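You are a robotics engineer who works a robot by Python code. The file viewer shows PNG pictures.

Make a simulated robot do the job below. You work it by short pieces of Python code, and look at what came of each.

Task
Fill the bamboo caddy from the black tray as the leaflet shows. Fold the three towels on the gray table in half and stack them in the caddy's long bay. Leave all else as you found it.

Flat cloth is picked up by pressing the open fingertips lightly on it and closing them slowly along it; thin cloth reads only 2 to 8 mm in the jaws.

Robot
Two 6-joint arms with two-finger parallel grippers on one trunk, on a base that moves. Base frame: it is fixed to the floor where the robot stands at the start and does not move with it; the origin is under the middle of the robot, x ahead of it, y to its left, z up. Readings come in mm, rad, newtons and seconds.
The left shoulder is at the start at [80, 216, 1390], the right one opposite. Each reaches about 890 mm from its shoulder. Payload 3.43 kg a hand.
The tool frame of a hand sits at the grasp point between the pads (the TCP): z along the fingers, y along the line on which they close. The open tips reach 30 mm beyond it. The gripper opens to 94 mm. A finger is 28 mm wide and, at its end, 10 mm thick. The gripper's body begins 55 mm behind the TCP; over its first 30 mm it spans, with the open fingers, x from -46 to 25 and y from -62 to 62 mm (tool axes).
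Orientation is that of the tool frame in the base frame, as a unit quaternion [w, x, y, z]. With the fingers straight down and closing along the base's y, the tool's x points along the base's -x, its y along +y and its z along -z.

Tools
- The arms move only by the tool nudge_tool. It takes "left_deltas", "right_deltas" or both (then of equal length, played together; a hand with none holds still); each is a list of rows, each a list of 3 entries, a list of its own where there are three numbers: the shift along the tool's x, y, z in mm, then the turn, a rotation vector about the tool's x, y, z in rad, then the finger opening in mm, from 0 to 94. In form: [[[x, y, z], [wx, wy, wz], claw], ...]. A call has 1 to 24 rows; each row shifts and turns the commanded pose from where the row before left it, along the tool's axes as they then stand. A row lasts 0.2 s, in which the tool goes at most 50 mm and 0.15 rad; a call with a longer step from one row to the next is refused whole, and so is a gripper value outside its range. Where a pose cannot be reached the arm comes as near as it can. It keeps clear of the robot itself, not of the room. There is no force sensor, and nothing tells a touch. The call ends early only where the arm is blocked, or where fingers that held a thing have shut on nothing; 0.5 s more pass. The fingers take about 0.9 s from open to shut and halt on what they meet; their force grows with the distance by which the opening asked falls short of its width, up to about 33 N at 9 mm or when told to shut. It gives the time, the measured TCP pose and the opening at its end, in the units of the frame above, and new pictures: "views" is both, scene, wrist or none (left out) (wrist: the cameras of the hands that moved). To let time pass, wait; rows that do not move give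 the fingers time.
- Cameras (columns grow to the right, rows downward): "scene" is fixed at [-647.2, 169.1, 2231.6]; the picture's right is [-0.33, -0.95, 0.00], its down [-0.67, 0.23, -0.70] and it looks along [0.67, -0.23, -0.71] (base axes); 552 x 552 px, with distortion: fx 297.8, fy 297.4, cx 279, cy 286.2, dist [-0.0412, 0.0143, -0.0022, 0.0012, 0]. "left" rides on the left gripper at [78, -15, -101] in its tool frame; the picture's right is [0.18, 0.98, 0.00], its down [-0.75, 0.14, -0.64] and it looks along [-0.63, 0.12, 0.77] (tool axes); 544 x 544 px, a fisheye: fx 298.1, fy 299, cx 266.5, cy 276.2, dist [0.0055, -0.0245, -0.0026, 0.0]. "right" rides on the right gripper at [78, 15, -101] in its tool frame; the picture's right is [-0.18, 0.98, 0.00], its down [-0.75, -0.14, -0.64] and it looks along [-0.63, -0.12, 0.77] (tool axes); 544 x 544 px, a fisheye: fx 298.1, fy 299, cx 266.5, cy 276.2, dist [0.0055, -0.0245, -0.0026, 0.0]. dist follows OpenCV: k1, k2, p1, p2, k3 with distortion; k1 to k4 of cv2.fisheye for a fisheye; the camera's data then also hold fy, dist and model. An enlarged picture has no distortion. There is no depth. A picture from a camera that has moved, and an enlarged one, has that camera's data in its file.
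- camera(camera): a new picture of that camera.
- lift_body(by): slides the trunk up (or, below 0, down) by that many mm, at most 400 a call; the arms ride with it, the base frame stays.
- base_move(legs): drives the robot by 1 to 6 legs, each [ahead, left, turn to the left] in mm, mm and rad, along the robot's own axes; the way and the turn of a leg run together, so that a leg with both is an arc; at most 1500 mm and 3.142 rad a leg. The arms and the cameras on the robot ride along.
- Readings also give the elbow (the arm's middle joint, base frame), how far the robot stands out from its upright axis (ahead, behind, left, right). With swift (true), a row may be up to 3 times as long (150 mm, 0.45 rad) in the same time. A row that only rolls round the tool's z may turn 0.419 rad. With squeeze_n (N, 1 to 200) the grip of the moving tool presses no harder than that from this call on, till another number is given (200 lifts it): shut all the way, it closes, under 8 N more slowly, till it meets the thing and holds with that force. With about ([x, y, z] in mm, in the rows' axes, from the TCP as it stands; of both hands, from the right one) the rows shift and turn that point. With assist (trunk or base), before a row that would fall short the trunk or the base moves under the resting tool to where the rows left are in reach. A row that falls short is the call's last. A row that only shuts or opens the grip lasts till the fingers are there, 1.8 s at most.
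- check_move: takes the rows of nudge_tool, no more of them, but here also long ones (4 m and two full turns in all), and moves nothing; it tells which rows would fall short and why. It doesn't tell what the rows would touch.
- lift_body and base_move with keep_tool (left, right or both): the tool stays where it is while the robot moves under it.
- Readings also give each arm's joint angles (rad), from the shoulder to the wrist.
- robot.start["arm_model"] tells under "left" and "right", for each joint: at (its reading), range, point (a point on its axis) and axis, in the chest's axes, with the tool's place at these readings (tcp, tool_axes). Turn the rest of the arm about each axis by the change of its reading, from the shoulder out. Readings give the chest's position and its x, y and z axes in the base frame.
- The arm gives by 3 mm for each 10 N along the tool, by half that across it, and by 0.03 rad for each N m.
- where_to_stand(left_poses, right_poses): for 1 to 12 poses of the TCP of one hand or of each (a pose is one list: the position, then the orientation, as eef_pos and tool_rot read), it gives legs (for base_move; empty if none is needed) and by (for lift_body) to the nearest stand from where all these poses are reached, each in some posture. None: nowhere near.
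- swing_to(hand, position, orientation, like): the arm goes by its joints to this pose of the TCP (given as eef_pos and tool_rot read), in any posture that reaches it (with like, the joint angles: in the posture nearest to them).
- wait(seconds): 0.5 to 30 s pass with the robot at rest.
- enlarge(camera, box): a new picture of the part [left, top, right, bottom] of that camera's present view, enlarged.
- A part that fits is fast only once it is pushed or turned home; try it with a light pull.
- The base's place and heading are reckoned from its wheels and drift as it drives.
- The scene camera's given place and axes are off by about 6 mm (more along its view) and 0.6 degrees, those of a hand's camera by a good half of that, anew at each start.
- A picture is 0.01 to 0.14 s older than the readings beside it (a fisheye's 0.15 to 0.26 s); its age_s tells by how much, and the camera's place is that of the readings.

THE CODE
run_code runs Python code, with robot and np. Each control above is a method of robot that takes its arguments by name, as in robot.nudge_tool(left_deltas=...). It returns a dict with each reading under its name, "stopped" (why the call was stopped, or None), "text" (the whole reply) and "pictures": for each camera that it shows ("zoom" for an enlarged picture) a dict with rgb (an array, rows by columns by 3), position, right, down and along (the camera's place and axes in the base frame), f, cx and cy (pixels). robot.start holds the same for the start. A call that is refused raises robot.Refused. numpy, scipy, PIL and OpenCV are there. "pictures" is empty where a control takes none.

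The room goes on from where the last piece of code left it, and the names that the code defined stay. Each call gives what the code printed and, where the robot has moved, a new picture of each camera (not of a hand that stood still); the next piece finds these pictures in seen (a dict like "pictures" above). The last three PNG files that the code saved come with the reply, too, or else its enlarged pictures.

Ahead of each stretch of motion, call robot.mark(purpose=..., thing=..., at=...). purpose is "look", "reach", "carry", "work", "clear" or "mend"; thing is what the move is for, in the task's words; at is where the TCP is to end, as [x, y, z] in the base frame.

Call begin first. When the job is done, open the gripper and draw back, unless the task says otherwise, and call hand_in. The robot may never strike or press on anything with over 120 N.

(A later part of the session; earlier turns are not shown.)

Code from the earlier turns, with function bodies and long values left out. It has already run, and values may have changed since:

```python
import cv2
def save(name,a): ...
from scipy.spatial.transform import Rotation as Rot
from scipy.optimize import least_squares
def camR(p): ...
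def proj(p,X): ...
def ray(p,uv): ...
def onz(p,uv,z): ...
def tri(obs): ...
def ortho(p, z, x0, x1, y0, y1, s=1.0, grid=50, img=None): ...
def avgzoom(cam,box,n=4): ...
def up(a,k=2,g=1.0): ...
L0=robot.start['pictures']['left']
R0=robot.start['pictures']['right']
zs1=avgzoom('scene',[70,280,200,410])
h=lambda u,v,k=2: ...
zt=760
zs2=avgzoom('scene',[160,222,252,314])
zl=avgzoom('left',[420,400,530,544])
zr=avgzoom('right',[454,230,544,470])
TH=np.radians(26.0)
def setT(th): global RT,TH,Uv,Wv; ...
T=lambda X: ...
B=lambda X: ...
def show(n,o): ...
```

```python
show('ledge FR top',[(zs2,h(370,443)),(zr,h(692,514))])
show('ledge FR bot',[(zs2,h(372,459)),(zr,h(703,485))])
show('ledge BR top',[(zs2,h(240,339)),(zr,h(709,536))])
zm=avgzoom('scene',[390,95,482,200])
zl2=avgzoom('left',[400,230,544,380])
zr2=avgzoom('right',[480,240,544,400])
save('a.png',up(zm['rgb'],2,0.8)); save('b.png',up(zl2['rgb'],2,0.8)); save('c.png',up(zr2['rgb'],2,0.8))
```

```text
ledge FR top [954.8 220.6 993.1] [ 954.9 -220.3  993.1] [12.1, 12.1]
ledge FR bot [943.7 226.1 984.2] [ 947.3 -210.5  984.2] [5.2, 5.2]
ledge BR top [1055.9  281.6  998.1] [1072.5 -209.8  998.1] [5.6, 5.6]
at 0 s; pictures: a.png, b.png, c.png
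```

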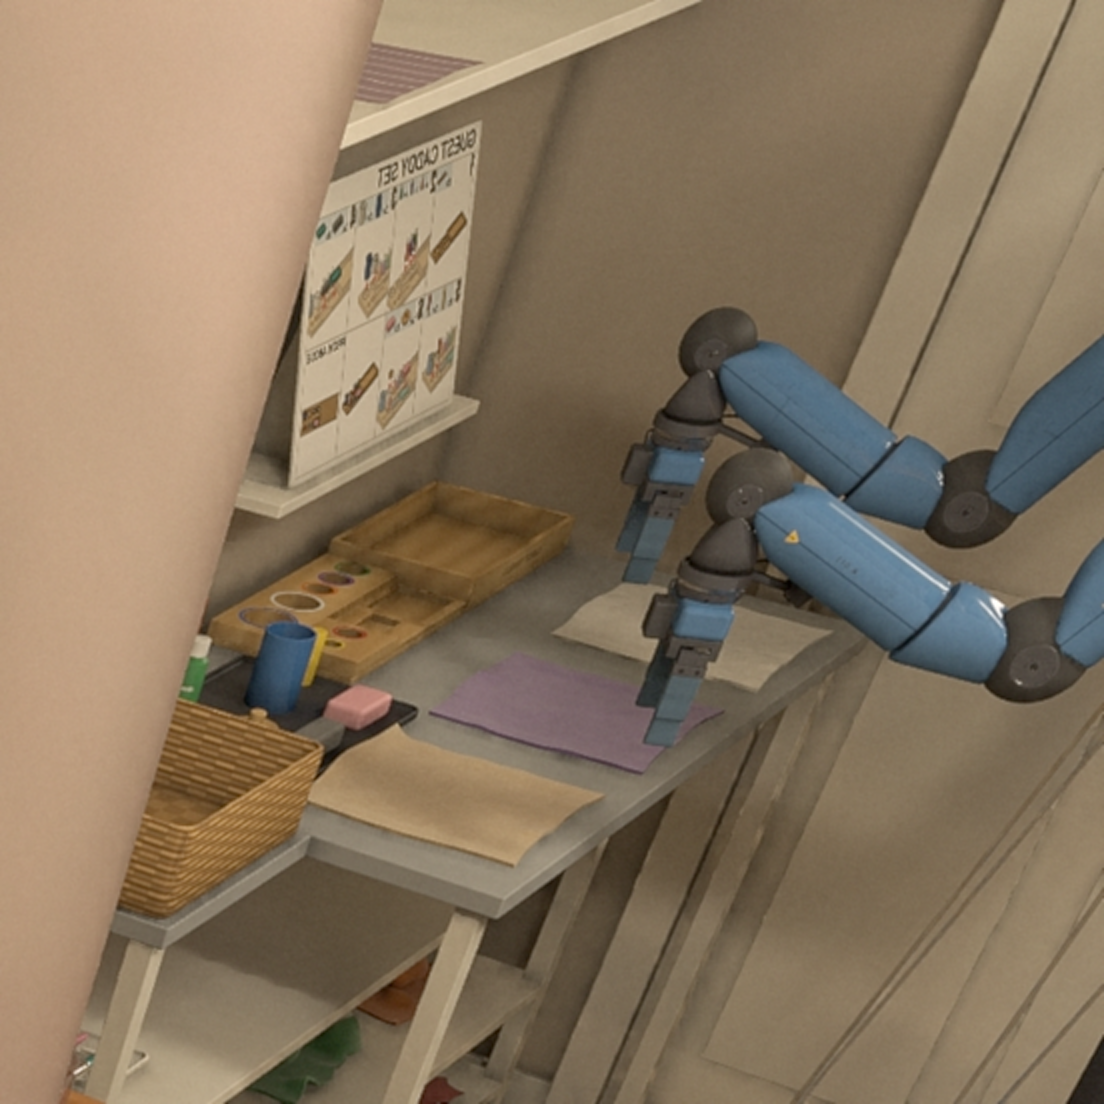

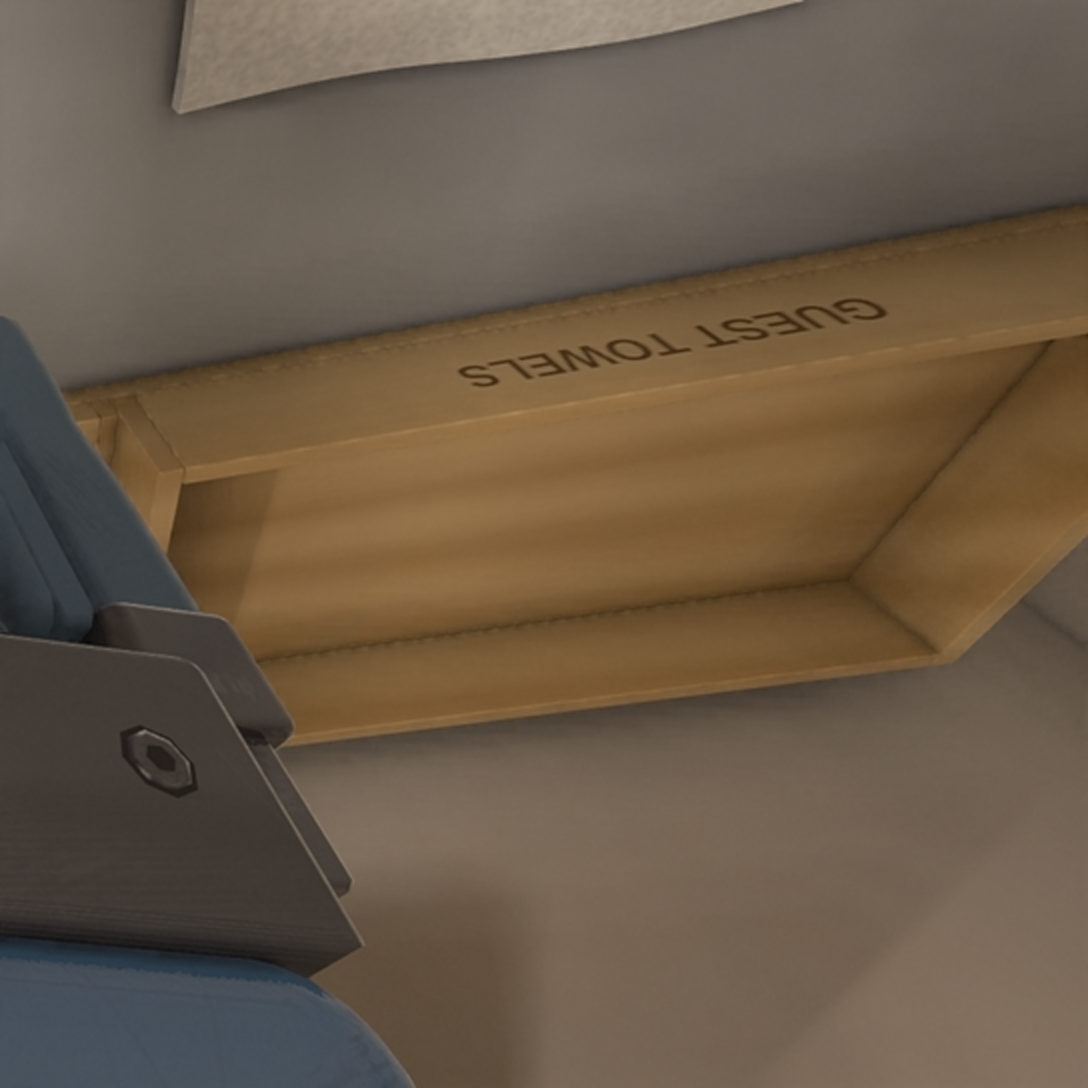

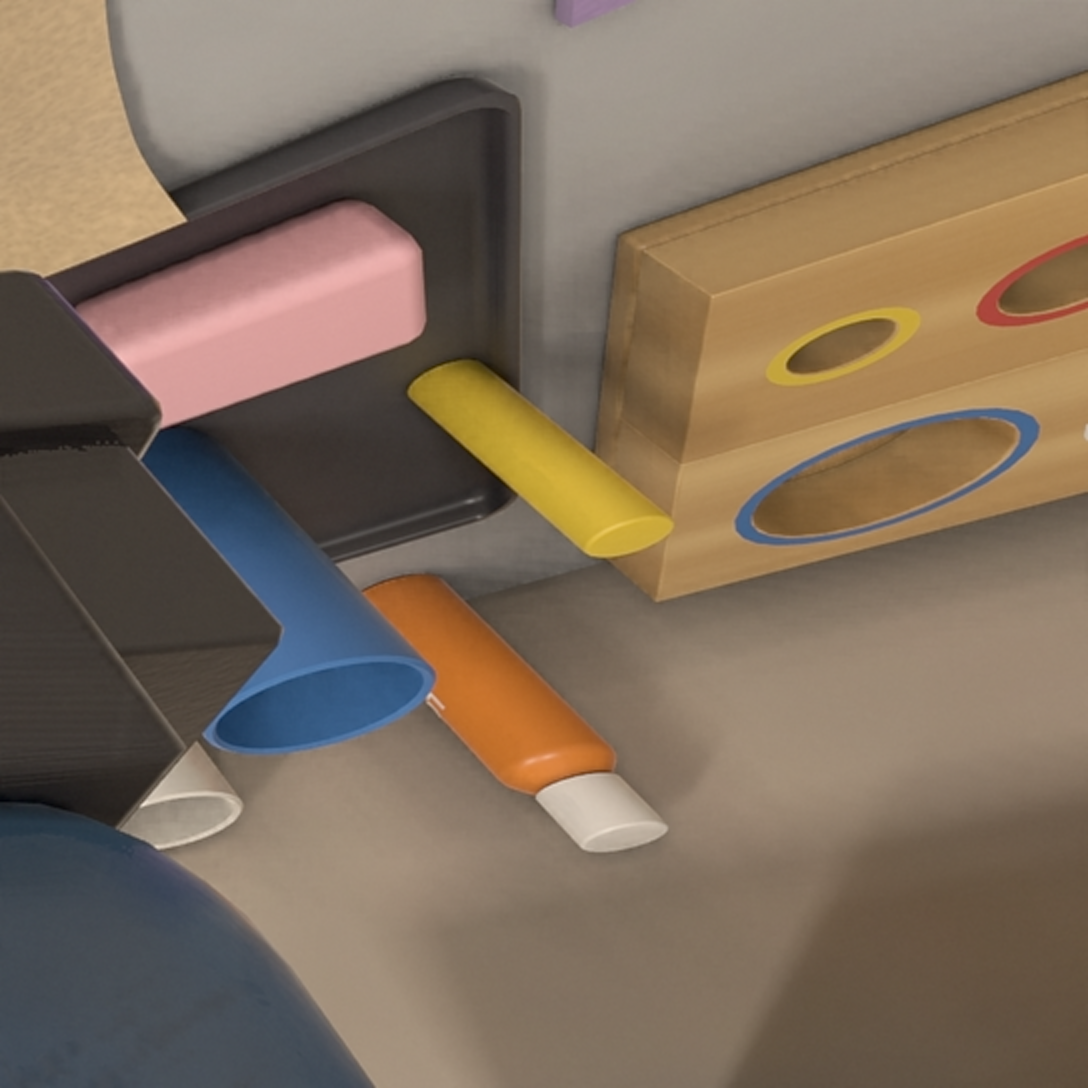

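```python
OBS={
'wFR':[('S',zs1,h(677,487)),('L',zl2,h(182,113)),('M',zm,h(553,633))],
'wNR':[('S',zs1,h(856,716)),('M',zm,h(754,688))],
'wNL':[('S',zs1,h(489,968)),('M',zm,h(833,630))],
'pNR':[('R',R0,h(1002,158)),('L',L0,h(154,170)),('M',zm,h(641,770))],
'pFR':[('R',zr2,h(571,26)),('L',L0,h(328,545)),('M',zm,h(429,712))],
'tNL':[('R',R0,h(893,224)),('L',L0,h(53,258)),('M',zm,h(603,796))],
'tNR':[('R',R0,h(493,459)),('M',zm,h(516,863))],
'tFL':[('R',zr2,h(187,222)),('M',zm,h(397,725))],
'tabFR':[('R',R0,h(370,495)),('M',zm,h(499,899))],
'bayBL':[('S',zs1,h(59,452)),('L',zl2,h(946,665)),('M',zm,h(438,482))],
'bayFL':[('S',zs1,h(164,616)),('M',zm,h(575,516))],
'bayFR':[('S',zs1,h(600,358)),('L',zl2,h(161,473)),('M',zm,h(473,574))],
'cadFR':[('R',zr2,h(711,296)),('M',zm,h(356,662))],
'cadBR':[('R',zr2,h(659,601)),('M',zm,h(212,619))],
'hW':[('S',zs1,h(739,145)),('R',zr,h(934,165)),('M',zm,h(297,602))],
'hO':[('S',zs1,h(669,183)),('R',zr,h(1050,134)),('M',zm,h(318,589))],
'hP':[('S',zs1,h(614,215)),('M',zm,h(335,579))],
'hG':[('S',zs1,h(557,247)),('M',zm,h(352,569))],
'hR':[('R',zr,h(871,125)),('M',zm,h(349,633))],
'ledFL':[('S',zs1,h(384,176)),('L',zl,h(337,148,1.5)),('M',zm,h(479,402))],
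'ledFR':[('S',zs2,h(370,443)),('R',zr,h(692,514)),('M',zm,h(277,507))],
'blueTop':[('S',zs2,h(446,673)),('R',zr2,h(320,704)),('M',zm,h(290,632))],
'orCap':[('S',zs2,h(175,600)),('R',zr2,h(624,838))],
'grCap':[('S',zs2,h(560,517)),('M',zm,h(203,638))],
'knob':[('S',zs2,h(637,685)),('M',zm,h(258,711))],
}
def adj(p,c):
    q=dict(p); R=Rot.from_rotvec(c[3:6]).as_matrix()
    q['position']=p['position']+c[:3]
    for k in('right','down','along'): q[k]=R@p[k]
    return q
def mirror(p,m):
    n=np.array([-np.sin(m[0])*np.cos(m[2]),np.cos(m[0])*np.cos(m[2]),np.sin(m[2])]); Hm=np.eye(3)-2*np.outer(n,n)
    q=dict(p); q['position']=p['position']-2*(p['position']@n-m[1])*n
    for k in('right','down','along'): q[k]=Hm@p[k]
    return q
names=list(OBS)
def cams(x,tag,p):
    if tag=='S':return adj(p,x[0:6])
    if tag=='L':return adj(p,x[6:12])
    if tag=='R':return adj(p,x[12:18])
    return mirror(adj(p,x[0:6]),x[18:21])
def res(x):
    r=[]
    P=x[21:].reshape(-1,3)
    for i,n in enumerate(names):
        for tag,p,uv in OBS[n]:
            q=cams(x,tag,p); d=ray(q,uv)[0]; v=P[i]-q['position']; v=v/np.linalg.norm(v)
            r+=list((v-d)/(0.0006 if tag in'SM' else 0.002))
    r+=list(x[0:3]/6)+list(x[3:6]/0.007)+list(x[6:9]/2.5)+list(x[9:12]/0.005)+list(x[12:15]/2.5)+list(x[15:18]/0.005)+[x[20]/0.002]
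    I=names.index
    for grp in (['wFR','wNR','wNL','pNR','pFR','tNL','tNR'],['cadFR','cadBR','hW','hO','hP','hG','hR'],['bayBL','bayFL','bayFR'],['ledFL','ledFR']):
        z=P[[I(g) for g in grp],2]; r+=list((z-z.mean())/1.0)
    return np.array(r)
x0=np.zeros(21);x0[18]=TH;x0[19]=-1700
best=None
P0=[]
for n in names:
    P0.append(tri([(cams(x0,t,p),uv) for t,p,uv in OBS[n]])[0])
sol=least_squares(res,np.r_[x0,np.ravel(P0)],loss='soft_l1',x_scale='jac')
xb=sol.x; print(sol.cost,np.round(xb[:21],4))
PB=dict(zip(names,xb[21:].reshape(-1,3)))
for n in names: print(n,np.round(PB[n],1),T(PB[n]),tri([(cams(xb,t,p),uv) for t,p,uv in OBS[n]])[1])
```

```text
26.590994106907914 [-1.7907000e+00 -6.3700000e-01  3.2360000e-01 -8.9000000e-03
 -3.6000000e-03 -4.6000000e-03 -1.9820000e+00 -9.9330000e-01
  1.8405000e+00 -3.3000000e-03  4.2000000e-03  2.8000000e-03
  2.7540000e+00  1.1345000e+00 -1.9513000e+00 -2.5000000e-03
 -3.5000000e-03 -8.0000000e-03  4.5920000e-01 -1.7415392e+03
  4.0000000e-04]
wFR [555.9 546.4 788.9] [739.1 247.4 788.9] [0.3, 1.2, 1.4]
wNR [327.3 441.8 788.7] [487.9 253.6 788.7] [2.4, 2.4]
wNL [223.1 666.8 789.2] [492.9 501.5 789.2] [0.5, 0.5]
pNR [479.3 137.7 789.1] [491.2 -86.3 789.1] [1.3, 0.2, 1.2]
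pFR [706.  241.5 789.1] [740.4 -92.4 789.1] [0.9, 0.4, 1.1]
tNL [524.5  57.8 788.6] [ 496.8 -177.9  788.6] [0.5, 0.5, 0.6]
tNR [ 628.7 -163.6  789.2] [ 493.4 -422.6  789.2] [1.0, 1.0]
tFL [747.2 160.7 800.4] [ 742.  -183.1  800.4] [1.4, 1.4]
tabFR [ 642.7 -241.8  780.6] [ 471.6 -499.1  780.6] [0.7, 0.7]
bayBL [694.9 942.7 827.5] [1037.9  542.7  827.5] [1.3, 2.2, 3.0]
bayFL [525.8 860.  827.7] [849.6 542.5 827.7] [0.6, 0.6]
bayFR [658.6 585.  827.7] [848.4 237.1 827.7] [1.5, 2.3, 3.7]
cadFR [793.8 304.2 811.2] [846.9 -74.6 811.2] [0.6, 0.6]
cadBR [962.  386.2 811.4] [1033.9  -74.6  811.4] [0.5, 0.5]
hW [862.8 482.4 811.5] [987.   55.4 811.5] [0.9, 0.5, 0.8]
hO [838.5 536.2 811.3] [988.7 114.3 811.3] [0.8, 0.1, 0.9]
hP [817.8 577.5 811.3] [988.2 160.6 811.3] [0.6, 0.6]
hG [797.5 619.2 811.4] [988.2 206.9 811.4] [0.5, 0.5]
hR [802.  396.9 811.3] [894.8   5.2 811.3] [0.6, 0.6]
ledFL [ 708.   669.7 1002.4] [ 930.   291.6 1002.4] [1.0, 1.1, 0.7]
ledFR [ 943.1  199.2 1001.8] [ 935.  -234.4 1001.8] [5.8, 6.8, 2.5]
blueTop [886.7 200.4 872.5] [ 884.8 -208.5  872.5] [1.6, 1.5, 0.6]
orCap [993.5 336.  876.8] [1040.2 -133.6  876.8] [0.3, 0.3]
grCap [987.2 117.2 883.2] [ 938.7 -327.4  883.2] [0.7, 0.7]
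knob [905.4  97.5 816.5] [ 856.6 -309.3  816.5] [0.6, 0.6]
at 0 s; pictures: none, as the robot has not moved
```

```python
SC=lambda p:adj(p,xb[0:6])
MC=lambda p:mirror(adj(p,xb[0:6]),xb[18:21])
def planeview(p,o,ex,ey,a0,a1,b0,b1,s=2,grid=20):
    W=int((a1-a0)*s);H=int((b1-b0)*s)
    A,Bq=np.meshgrid(a0+np.arange(W)/s,b1-np.arange(H)/s)
    X=np.array(o,float)+A.reshape(-1,1)*np.array(ex)+Bq.reshape(-1,1)*np.array(ey)
    uv=proj(p,X).astype(np.float32)
    im=np.ascontiguousarray(cv2.remap(p['rgb'],uv[:,0].reshape(H,W),uv[:,1].reshape(H,W),cv2.INTER_CUBIC))
    im=(255*(im/255.)**0.8).astype(np.uint8)
    if grid:
        ov=im.copy()
        As=range(int(np.ceil(a0/grid)*grid),int(a1)+1,grid);Bs=range(int(np.ceil(b0/grid)*grid),int(b1)+1,grid)
        for a in As: c=int(round((a-a0)*s)); cv2.line(ov,(c,0),(c,H),(0,255,255),1)
        for b in Bs: r=int(round((b1-b)*s)); cv2.line(ov,(0,r),(W,r),(0,255,255),1)
        im=cv2.addWeighted(ov,0.22,im,0.78,0)
        for a in As: c=int(round((a-a0)*s)); cv2.putText(im,str(a),(c+1,11),0,0.36,(255,255,0),1)
        for b in Bs: r=int(round((b1-b)*s)); cv2.putText(im,str(b),(1,r-2),0,0.36,(255,255,0),1)
    return im
def top(p,z,w0,w1,u0,u1,s=2,grid=20):
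    # table-frame top view; columns are -u (labels show -u), rows w
    return planeview(p,[0,0,z],-Uv,Wv,-u1,-u0,w0,w1,s,grid)
zm2=avgzoom('scene',[425,110,517,202],8)
a=planeview(MC(zm2),[547.3,-125.1,962.4],[-1,0,0],[0,0,1],-100,380,-60,300,2.4)
b=planeview(MC(zm2),[538,343.8,966.4],[-1,0,0],[0,0,1],-100,380,-60,300,2.4)
save('a.png',a);save('b.png',b)
full=avgzoom('scene',[100,280,400,552])
save('c.png',top(SC(full),150,-600,700,-600,800,0.8,100))
for n,uv in [('orange',(214,716)),('jar',(381,628)),('red',(531,540)),('purple',(616,498)),('green',(585,636)),('wall1',(330,625)),('wall2',(510,527)),('wall3',(665,437)),('wall4',(235,676)),('trayback',(600,568))]:
    print(n,T(onz(SC(zs2),h(*uv),785)))
print(T(onz(adj(zr2,xb[12:18]),[h(480,597),h(605,562),h(440,385)],785)))
```

```text
orange [[1040.1 -134.3  785. ]]
jar [[1036.  -246.6  785. ]]
red [[1039.2 -357.6  785. ]]
purple [[1034.8 -418.6  785. ]]
green [[ 943.6 -329.3  785. ]]
wall1 [[1059.9 -226.4  785. ]]
wall2 [[1058.6 -355.5  785. ]]
wall3 [[1061.8 -476.6  785. ]]
wall4 [[1061.2 -161.5  785. ]]
trayback [[ 987.8 -372.3  785. ]]
[[1057.7 -106.7  785. ]
 [1056.7  -68.8  785. ]
 [ 895.7 -117.6  785. ]]
at 0 s; pictures: a.png, b.png, c.png
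```

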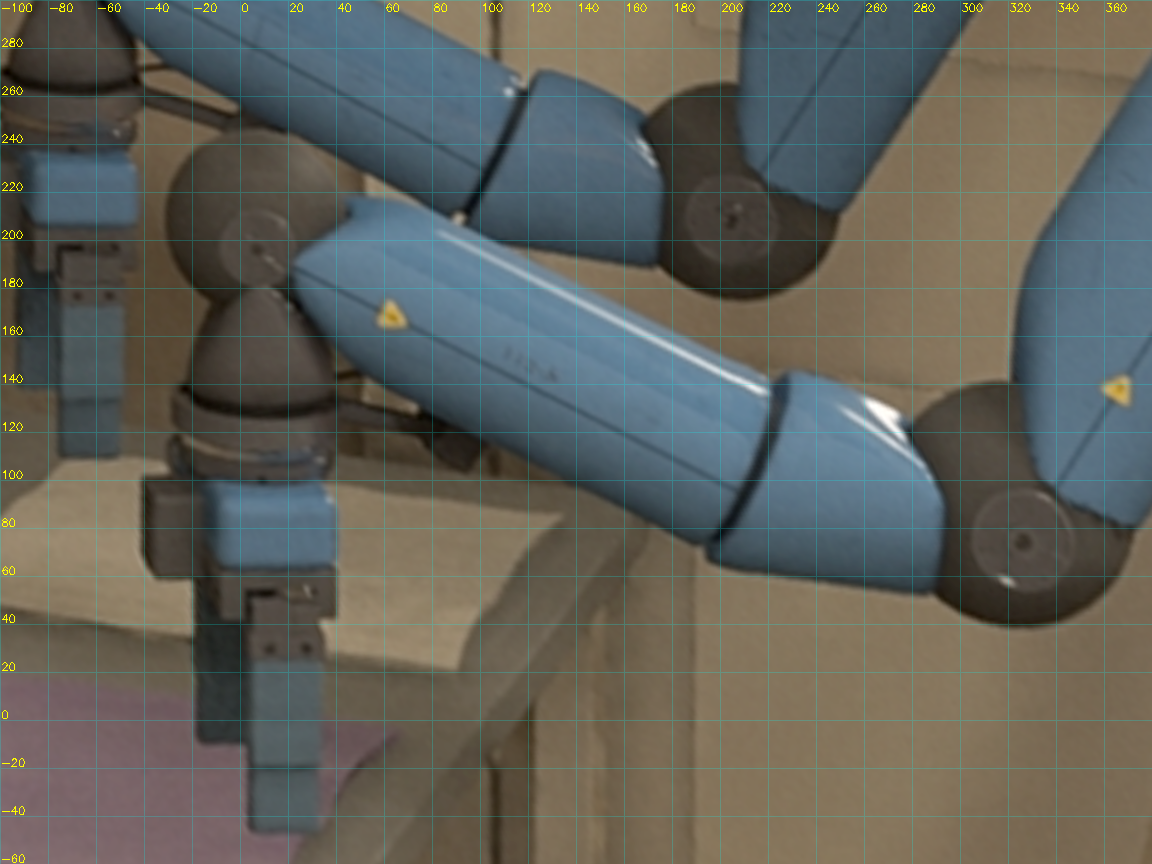

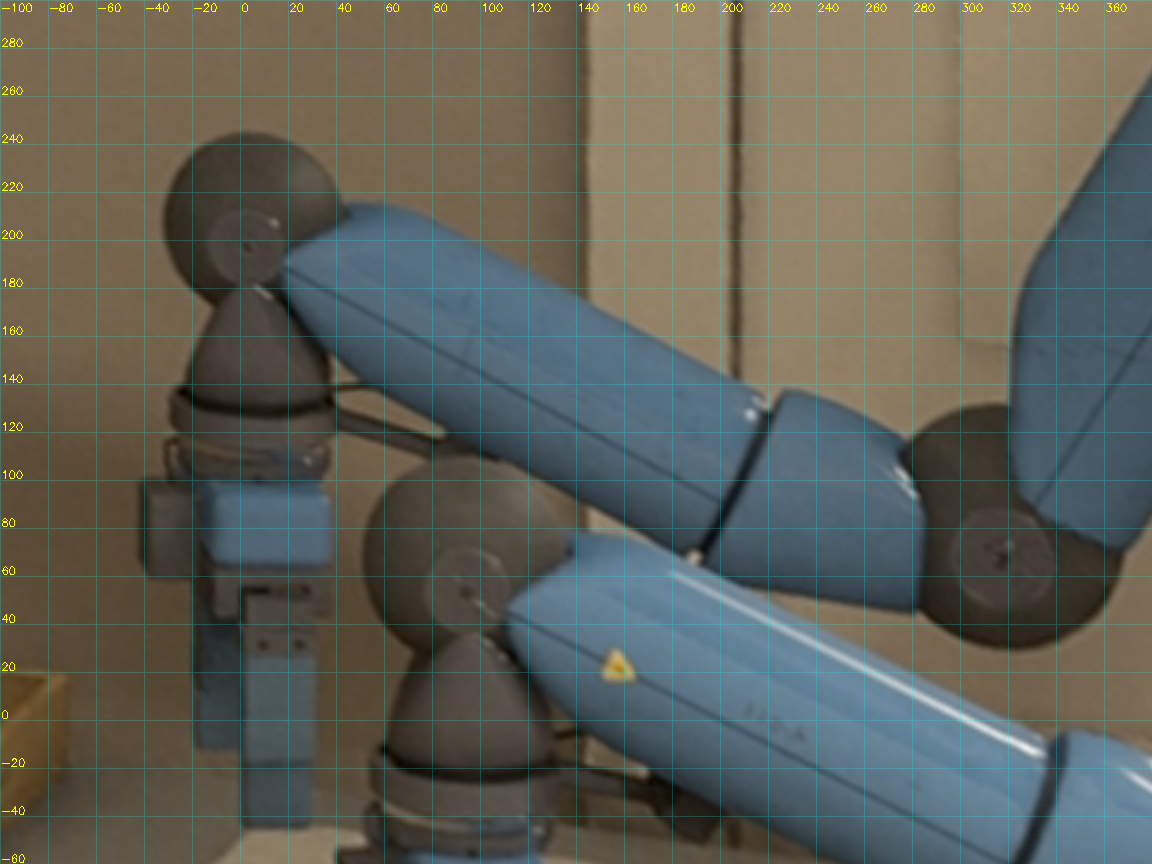

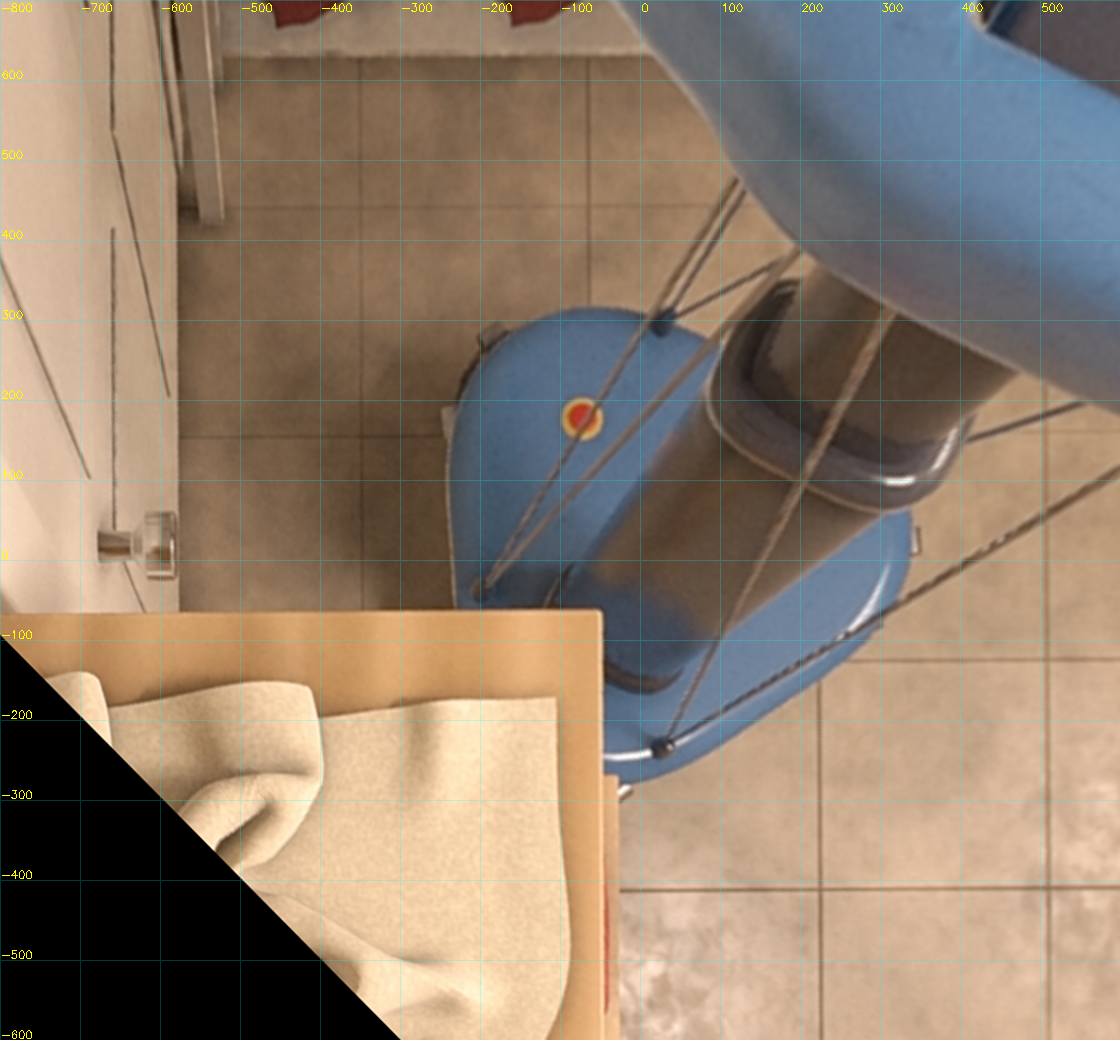

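```python
AM=robot.start['arm_model']
JI=[0,1,3,4,5,6]
def fk(side,q,full=False):
    m=AM[side]; R=np.eye(3); t=np.zeros(3); pts=[]
    for j in range(7):
        p=np.array(m['point'][j]); pts.append(R@p+t)
        a=np.array(m['axis'][j],float)
        if np.linalg.norm(a)<0.5: continue
        Rj=Rot.from_rotvec(a/np.linalg.norm(a)*(q[j]-m['at'][j])).as_matrix()
        t=t+R@(p-Rj@p); R=R@Rj
    P=R@np.array(m['tcp'])+t; O=R@np.array(m['tool_axes']).T
    return (P,O,pts) if full else (P,O)
def ik(side,P,O,q0):
    q0=np.array(q0,float); rg=np.array(AM[side]['range'])[JI]
    def f(x):
        q=np.zeros(7);q[JI]=x; p,o=fk(side,q)
        return np.r_[p-P,200*Rot.from_matrix(o@O.T).as_rotvec()]
    s=least_squares(f,np.clip(q0[JI],rg[:,0]+1e-3,rg[:,1]-1e-3),bounds=(rg[:,0],rg[:,1]),xtol=1e-6,ftol=1e-6)
    q=np.zeros(7);q[JI]=s.x; return q,np.linalg.norm(s.fun)
Rdown=np.array([[-1,0,0],[0,1,0],[0,0,-1.]])
def ori(phi,yaw=0,roll=0):
    # table frame; tilt phi (deg) toward the wall, yaw (deg) to the left, roll about tool z
    return Rot.from_euler('z',yaw,degrees=True).as_matrix()@Rot.from_euler('y',-phi,degrees=True).as_matrix()@Rdown@Rot.from_euler('z',roll,degrees=True).as_matrix()
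def test(side,stand,poses,q0=None):
    c=np.array(stand[:3],float); Rh=Rot.from_euler('z',stand[3] if len(stand)>3 else 0,degrees=True).as_matrix()
    for n,P,O in poses:
        q,e=ik(side,Rh.T@(np.array(P,float)-c),Rh.T@O,[0,0.8,0,1.0,0,-1,0] if q0 is None else q0)
        el=Rh@fk(side,q,True)[2][3]+c
        print(f'{n:10s} err {e:5.1f} q',np.round(q[JI],2),'elbow',np.round(el))
poses=[('green',(925,-328,857),ori(55)),('purple',(1020,-419,854),ori(55)),('orange',(1024,-134,854),ori(55,-10)),('hG',(972,207,885),ori(55)),('hG',(972,207,860),ori(55)),('hO',(972,114,860),ori(55)),('jar',(1015,-247,840),ori(55)),('blue',(875,-208,850),ori(55)),('hB',(975,-25,850),ori(55)),('dish',(830,-430,815),ori(15)),('dishP',(890,180,820),ori(15)),('soap',(790,-185,815),ori(15)),('lid',(845,-309,827),ori(55)),('pre',(790,-328,950),ori(55))]
for st in [(230,106,1270),(230,106,1220),(250,106,1270)]:
    print(st); test('right',st,poses)
zm3=avgzoom('scene',[430,140,530,240],4)
save('a.png',planeview(MC(zm3),[0,0,0],[-1,0,0],[0,0,1],-500,400,0,1400,0.8,100))
```

```text
(230, 106, 1270)
green      err   0.0 q [ 0.45  0.41  1.34  0.47 -0.9  -0.58] elbow [ 470. -188.  953.]
purple     err   7.4 q [ 0.51  1.02  0.22  0.91 -0.52 -1.15] elbow [ 596. -271. 1112.]
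orange     err   0.0 q [-0.01  0.58  1.06 -0.23 -0.7   0.29] elbow [ 539. -108.  987.]
hG         err   0.0 q [-0.57  0.73  0.9  -0.63 -0.85  0.8 ] elbow [ 535.   35. 1024.]
hG         err   0.0 q [-0.57  0.74  0.79 -0.68 -0.78  0.88] elbow [ 538.   37. 1027.]
hO         err   0.0 q [-0.43  0.56  1.12 -0.48 -0.82  0.6 ] elbow [513. -18. 982.]
jar        err   0.0 q [ 0.25  0.61  0.97  0.34 -0.66 -0.42] elbow [ 539. -168.  994.]
blue       err   0.0 q [ 0.24  0.16  1.68  0.25 -0.91 -0.3 ] elbow [ 400. -132.  918.]
hB         err   0.0 q [-0.17  0.43  1.29 -0.2  -0.78  0.24] elbow [492. -79. 956.]
dish       err   0.0 q [ 0.6   0.64  1.08  0.15 -1.5  -0.6 ] elbow [ 513. -249. 1002.]
dishP      err   0.0 q [-0.5   0.79  0.83 -0.13 -1.39  0.51] elbow [ 557.   26. 1040.]
soap       err   0.0 q [ 0.17  0.25  1.71  0.05 -1.7  -0.16] elbow [ 433. -131.  928.]
lid        err   0.0 q [ 0.5   0.17  1.59  0.51 -0.93 -0.62] elbow [ 397. -157.  920.]
pre        err   0.0 q [ 0.61  0.17  2.    0.5  -1.34 -0.51] elbow [ 390. -166.  919.]
(230, 106, 1220)
green      err   0.0 q [ 0.45  0.43  1.47  0.43 -1.03 -0.5 ] elbow [ 476. -191.  907.]
purple     err   0.0 q [ 0.52  0.92  0.59  0.66 -0.73 -0.84] elbow [ 579. -263. 1029.]
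orange     err   0.0 q [-0.01  0.58  1.21 -0.2  -0.85  0.24] elbow [ 541. -108.  939.]
hG         err   0.0 q [-0.57  0.73  1.05 -0.56 -0.98  0.69] elbow [536.  35. 974.]
hG         err   0.0 q [-0.57  0.72  0.98 -0.59 -0.92  0.74] elbow [535.  35. 973.]
hO         err   0.0 q [-0.43  0.57  1.26 -0.43 -0.95  0.51] elbow [515. -17. 934.]
jar        err   0.0 q [ 0.25  0.6   1.13  0.28 -0.81 -0.34] elbow [ 538. -168.  942.]
blue       err   0.0 q [ 0.24  0.19  1.8   0.23 -1.06 -0.25] elbow [ 411. -135.  871.]
hB         err   0.0 q [-0.17  0.45  1.42 -0.17 -0.92  0.2 ] elbow [497. -78. 910.]
dish       err   0.0 q [ 0.6   0.66  1.2   0.15 -1.64 -0.57] elbow [ 517. -252.  957.]
dishP      err   0.0 q [-0.5   0.79  0.98 -0.12 -1.54  0.49] elbow [558.  27. 991.]
soap       err   0.0 q [ 0.17  0.3   1.8   0.05 -1.84 -0.16] elbow [ 449. -134.  884.]
lid        err   0.0 q [ 0.5   0.2   1.72  0.46 -1.07 -0.54] elbow [ 403. -160.  872.]
pre        err   0.0 q [ 0.61  0.25  2.08  0.49 -1.47 -0.43] elbow [ 411. -181.  878.]
(250, 106, 1270)
green      err   0.0 q [ 0.47  0.36  1.43  0.48 -0.94 -0.58] elbow [ 474. -183.  944.]
purple     err   0.0 q [ 0.53  0.87  0.51  0.76 -0.65 -0.98] elbow [ 589. -263. 1066.]
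orange     err   0.0 q [-0.01  0.51  1.18 -0.22 -0.75  0.27] elbow [ 539. -108.  972.]
hG         err   0.0 q [-0.59  0.66  1.02 -0.62 -0.91  0.78] elbow [ 538.   30. 1006.]
hG         err   0.0 q [-0.59  0.66  0.93 -0.66 -0.84  0.84] elbow [ 539.   30. 1007.]
hO         err   0.0 q [-0.44  0.5   1.22 -0.48 -0.86  0.59] elbow [515. -22. 969.]
jar        err   0.0 q [ 0.26  0.53  1.09  0.33 -0.71 -0.4 ] elbow [ 539. -165.  977.]
blue       err   0.0 q [ 0.25  0.1   1.75  0.26 -0.93 -0.31] elbow [ 402. -128.  914.]
hB         err   0.0 q [-0.18  0.37  1.38 -0.2  -0.81  0.24] elbow [493. -81. 946.]
dish       err   0.0 q [ 0.62  0.59  1.18  0.15 -1.55 -0.61] elbow [ 518. -244.  989.]
dishP      err   0.0 q [-0.52  0.71  0.97 -0.13 -1.45  0.52] elbow [ 559.   22. 1020.]
soap       err   0.0 q [ 0.18  0.2   1.78  0.05 -1.72 -0.17] elbow [ 435. -129.  922.]
lid        err   0.0 q [ 0.52  0.13  1.65  0.52 -0.96 -0.64] elbow [ 401. -150.  915.]
pre        err   0.0 q [ 0.64  0.13  2.05  0.52 -1.36 -0.52] elbow [ 397. -160.  916.]
at 0 s; pictures: a.png
```

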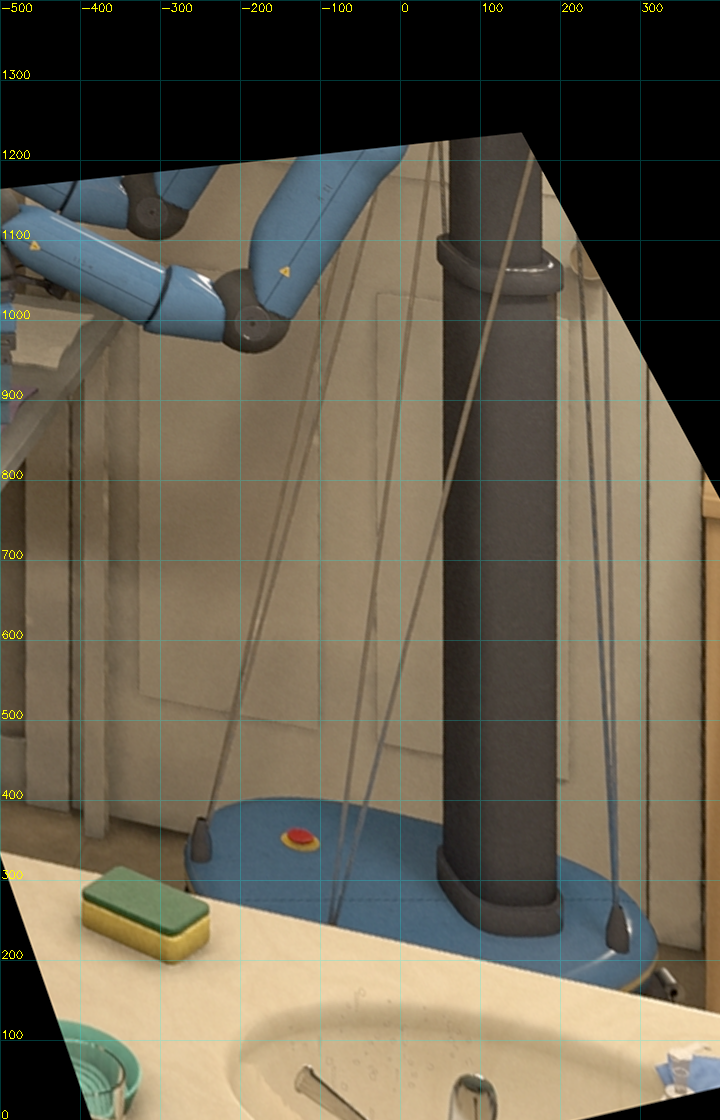

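```python
from scipy.spatial.transform import Slerp
ST=dict(robot.start)
def upd(r):
    for k,v in r.items():
        if k not in('pictures',): ST[k]=v
    if r.get('stopped'): print('STOPPED',r['stopped'])
    return r
def q2R(q): return Rot.from_quat([q[1],q[2],q[3],q[0]]).as_matrix()
def R2q(R): q=Rot.from_matrix(R).as_quat(); return [float(q[3]),float(q[0]),float(q[1]),float(q[2])]
def pose(side):
    return RT@np.array(ST[side+'_eef_pos'],float), RT@q2R(ST[side+'_tool_rot'])
def rep(side='right'):
    P,O=pose(side); z=O[:,2]; y=O[:,1]
    print(side,'P',np.round(P,1),'tilt',round(np.degrees(np.arccos(-z[2])),1),'z',np.round(z,3),'y',np.round(y,3),'open',ST[side+'_opening'],'q',ST[side+'_joint angles'],'elb',T(ST[side+'_elbow']),'chest z',ST['chest position'][2],'t',ST['time_s'])
def mark(purpose,thing,at): robot.mark(purpose=purpose,thing=thing,at=[round(float(v),1) for v in B(at)])
th=TH; V=np.array([[np.sin(th)/th,-(1-np.cos(th))/th],[(1-np.cos(th))/th,np.sin(th)/th]])
al=np.linalg.solve(V,B([245,95,0])[:2]); print(al)
mark('reach','bottles on the black tray',[792,-30,962])
r=upd(robot.base_move(legs=[[float(al[0]),float(al[1]),float(th)]]))
print(r['text']); print(T([*ST['robot x, y, heading'][:2],0])); rep('right'); rep('left')
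```

```text
[219.22645553 148.95290329]
time_s: 3.2
left_eef_pos: [519.0, 740.3, 966.0]
left_tool_rot: [0.0, -0.222, 0.975, -0.001]
left_opening: 94.0
left_joint angles: [0.274, 0.391, 0.0, 1.623, 0.002, -2.012, -0.276]
left_elbow: [291.0, 539.0, 1069.0]
right_eef_pos: [731.5, 322.0, 962.1]
right_tool_rot: [-0.001, -0.223, 0.975, -0.001]
right_opening: 94.0
right_joint angles: [-0.192, 0.389, 0.0, 1.613, 0.0, -2.002, 0.192]
right_elbow: [488.0, 139.0, 1069.0]
trunk travel left (down, up): [-721.0, 119.0]
robot x, y, heading: [184.3, 192.1, 0.448]
stands out: [590.0, 380.0, 410.0, 370.0]
chest position: [184.8, 196.9, 1389.7]
chest axes: [[0.9001, 0.4357, -0.0009], [-0.4357, 0.9001, -0.0006], [0.0006, 0.0009, 1.0]]
[249.9  91.9   0. ]
right P [798.6 -31.3 962.1] tilt 0.2 z [-0.002 -0.001 -1.   ] y [ 0.004  1.    -0.002] open 94.0 q [-0.192, 0.389, 0.0, 1.613, 0.0, -2.002, 0.192] elb [ 499.5  -89.  1069. ] chest z 1389.7 t 3.2
left P [791.  437.9 966. ] tilt 0.1 z [-0.    -0.002 -1.   ] y [ 0.006  1.    -0.002] open 94.0 q [0.274, 0.391, 0.0, 1.623, 0.002, -2.012, -0.276] elb [ 497.8  356.9 1069. ] chest z 1389.7 t 3.2
at 3 s; pictures: scene, right, left
```

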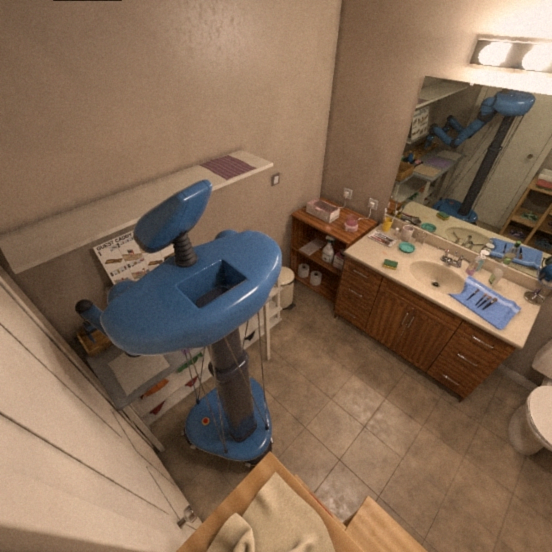

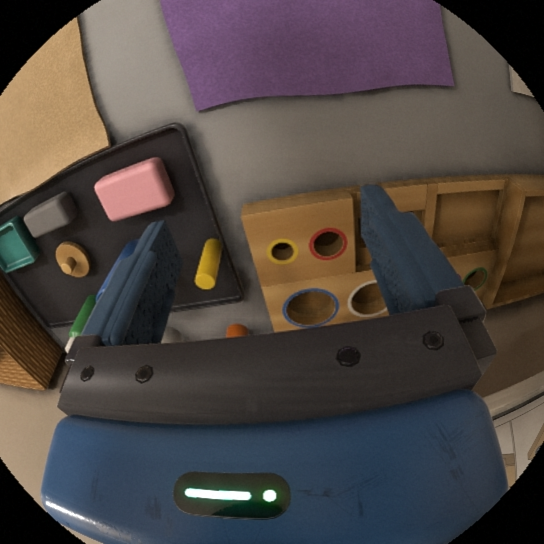

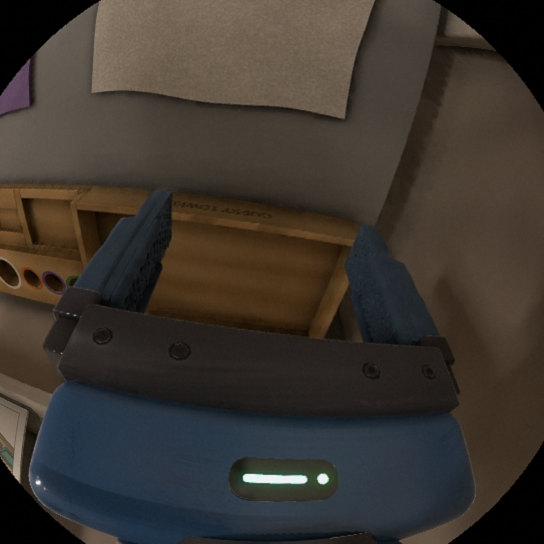

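```python
V1={}
V1['r']=seen['right'];V1['l']=seen['left']
V1['cad']=avgzoom('right',[230,170,400,340])
V1['cad2']=avgzoom('right',[370,160,530,320])
V1['tray']=avgzoom('right',[60,110,260,340])
V1['tray2']=avgzoom('right',[0,170,130,360])
V1['lcad']=avgzoom('left',[0,170,130,310])
save('a.png',up(V1['cad']['rgb'],2,0.8));save('b.png',up(V1['cad2']['rgb'],2,0.8));save('c.png',up(V1['tray']['rgb'],2,0.8))
```

```text
at 3 s; pictures: a.png, b.png, c.png
```

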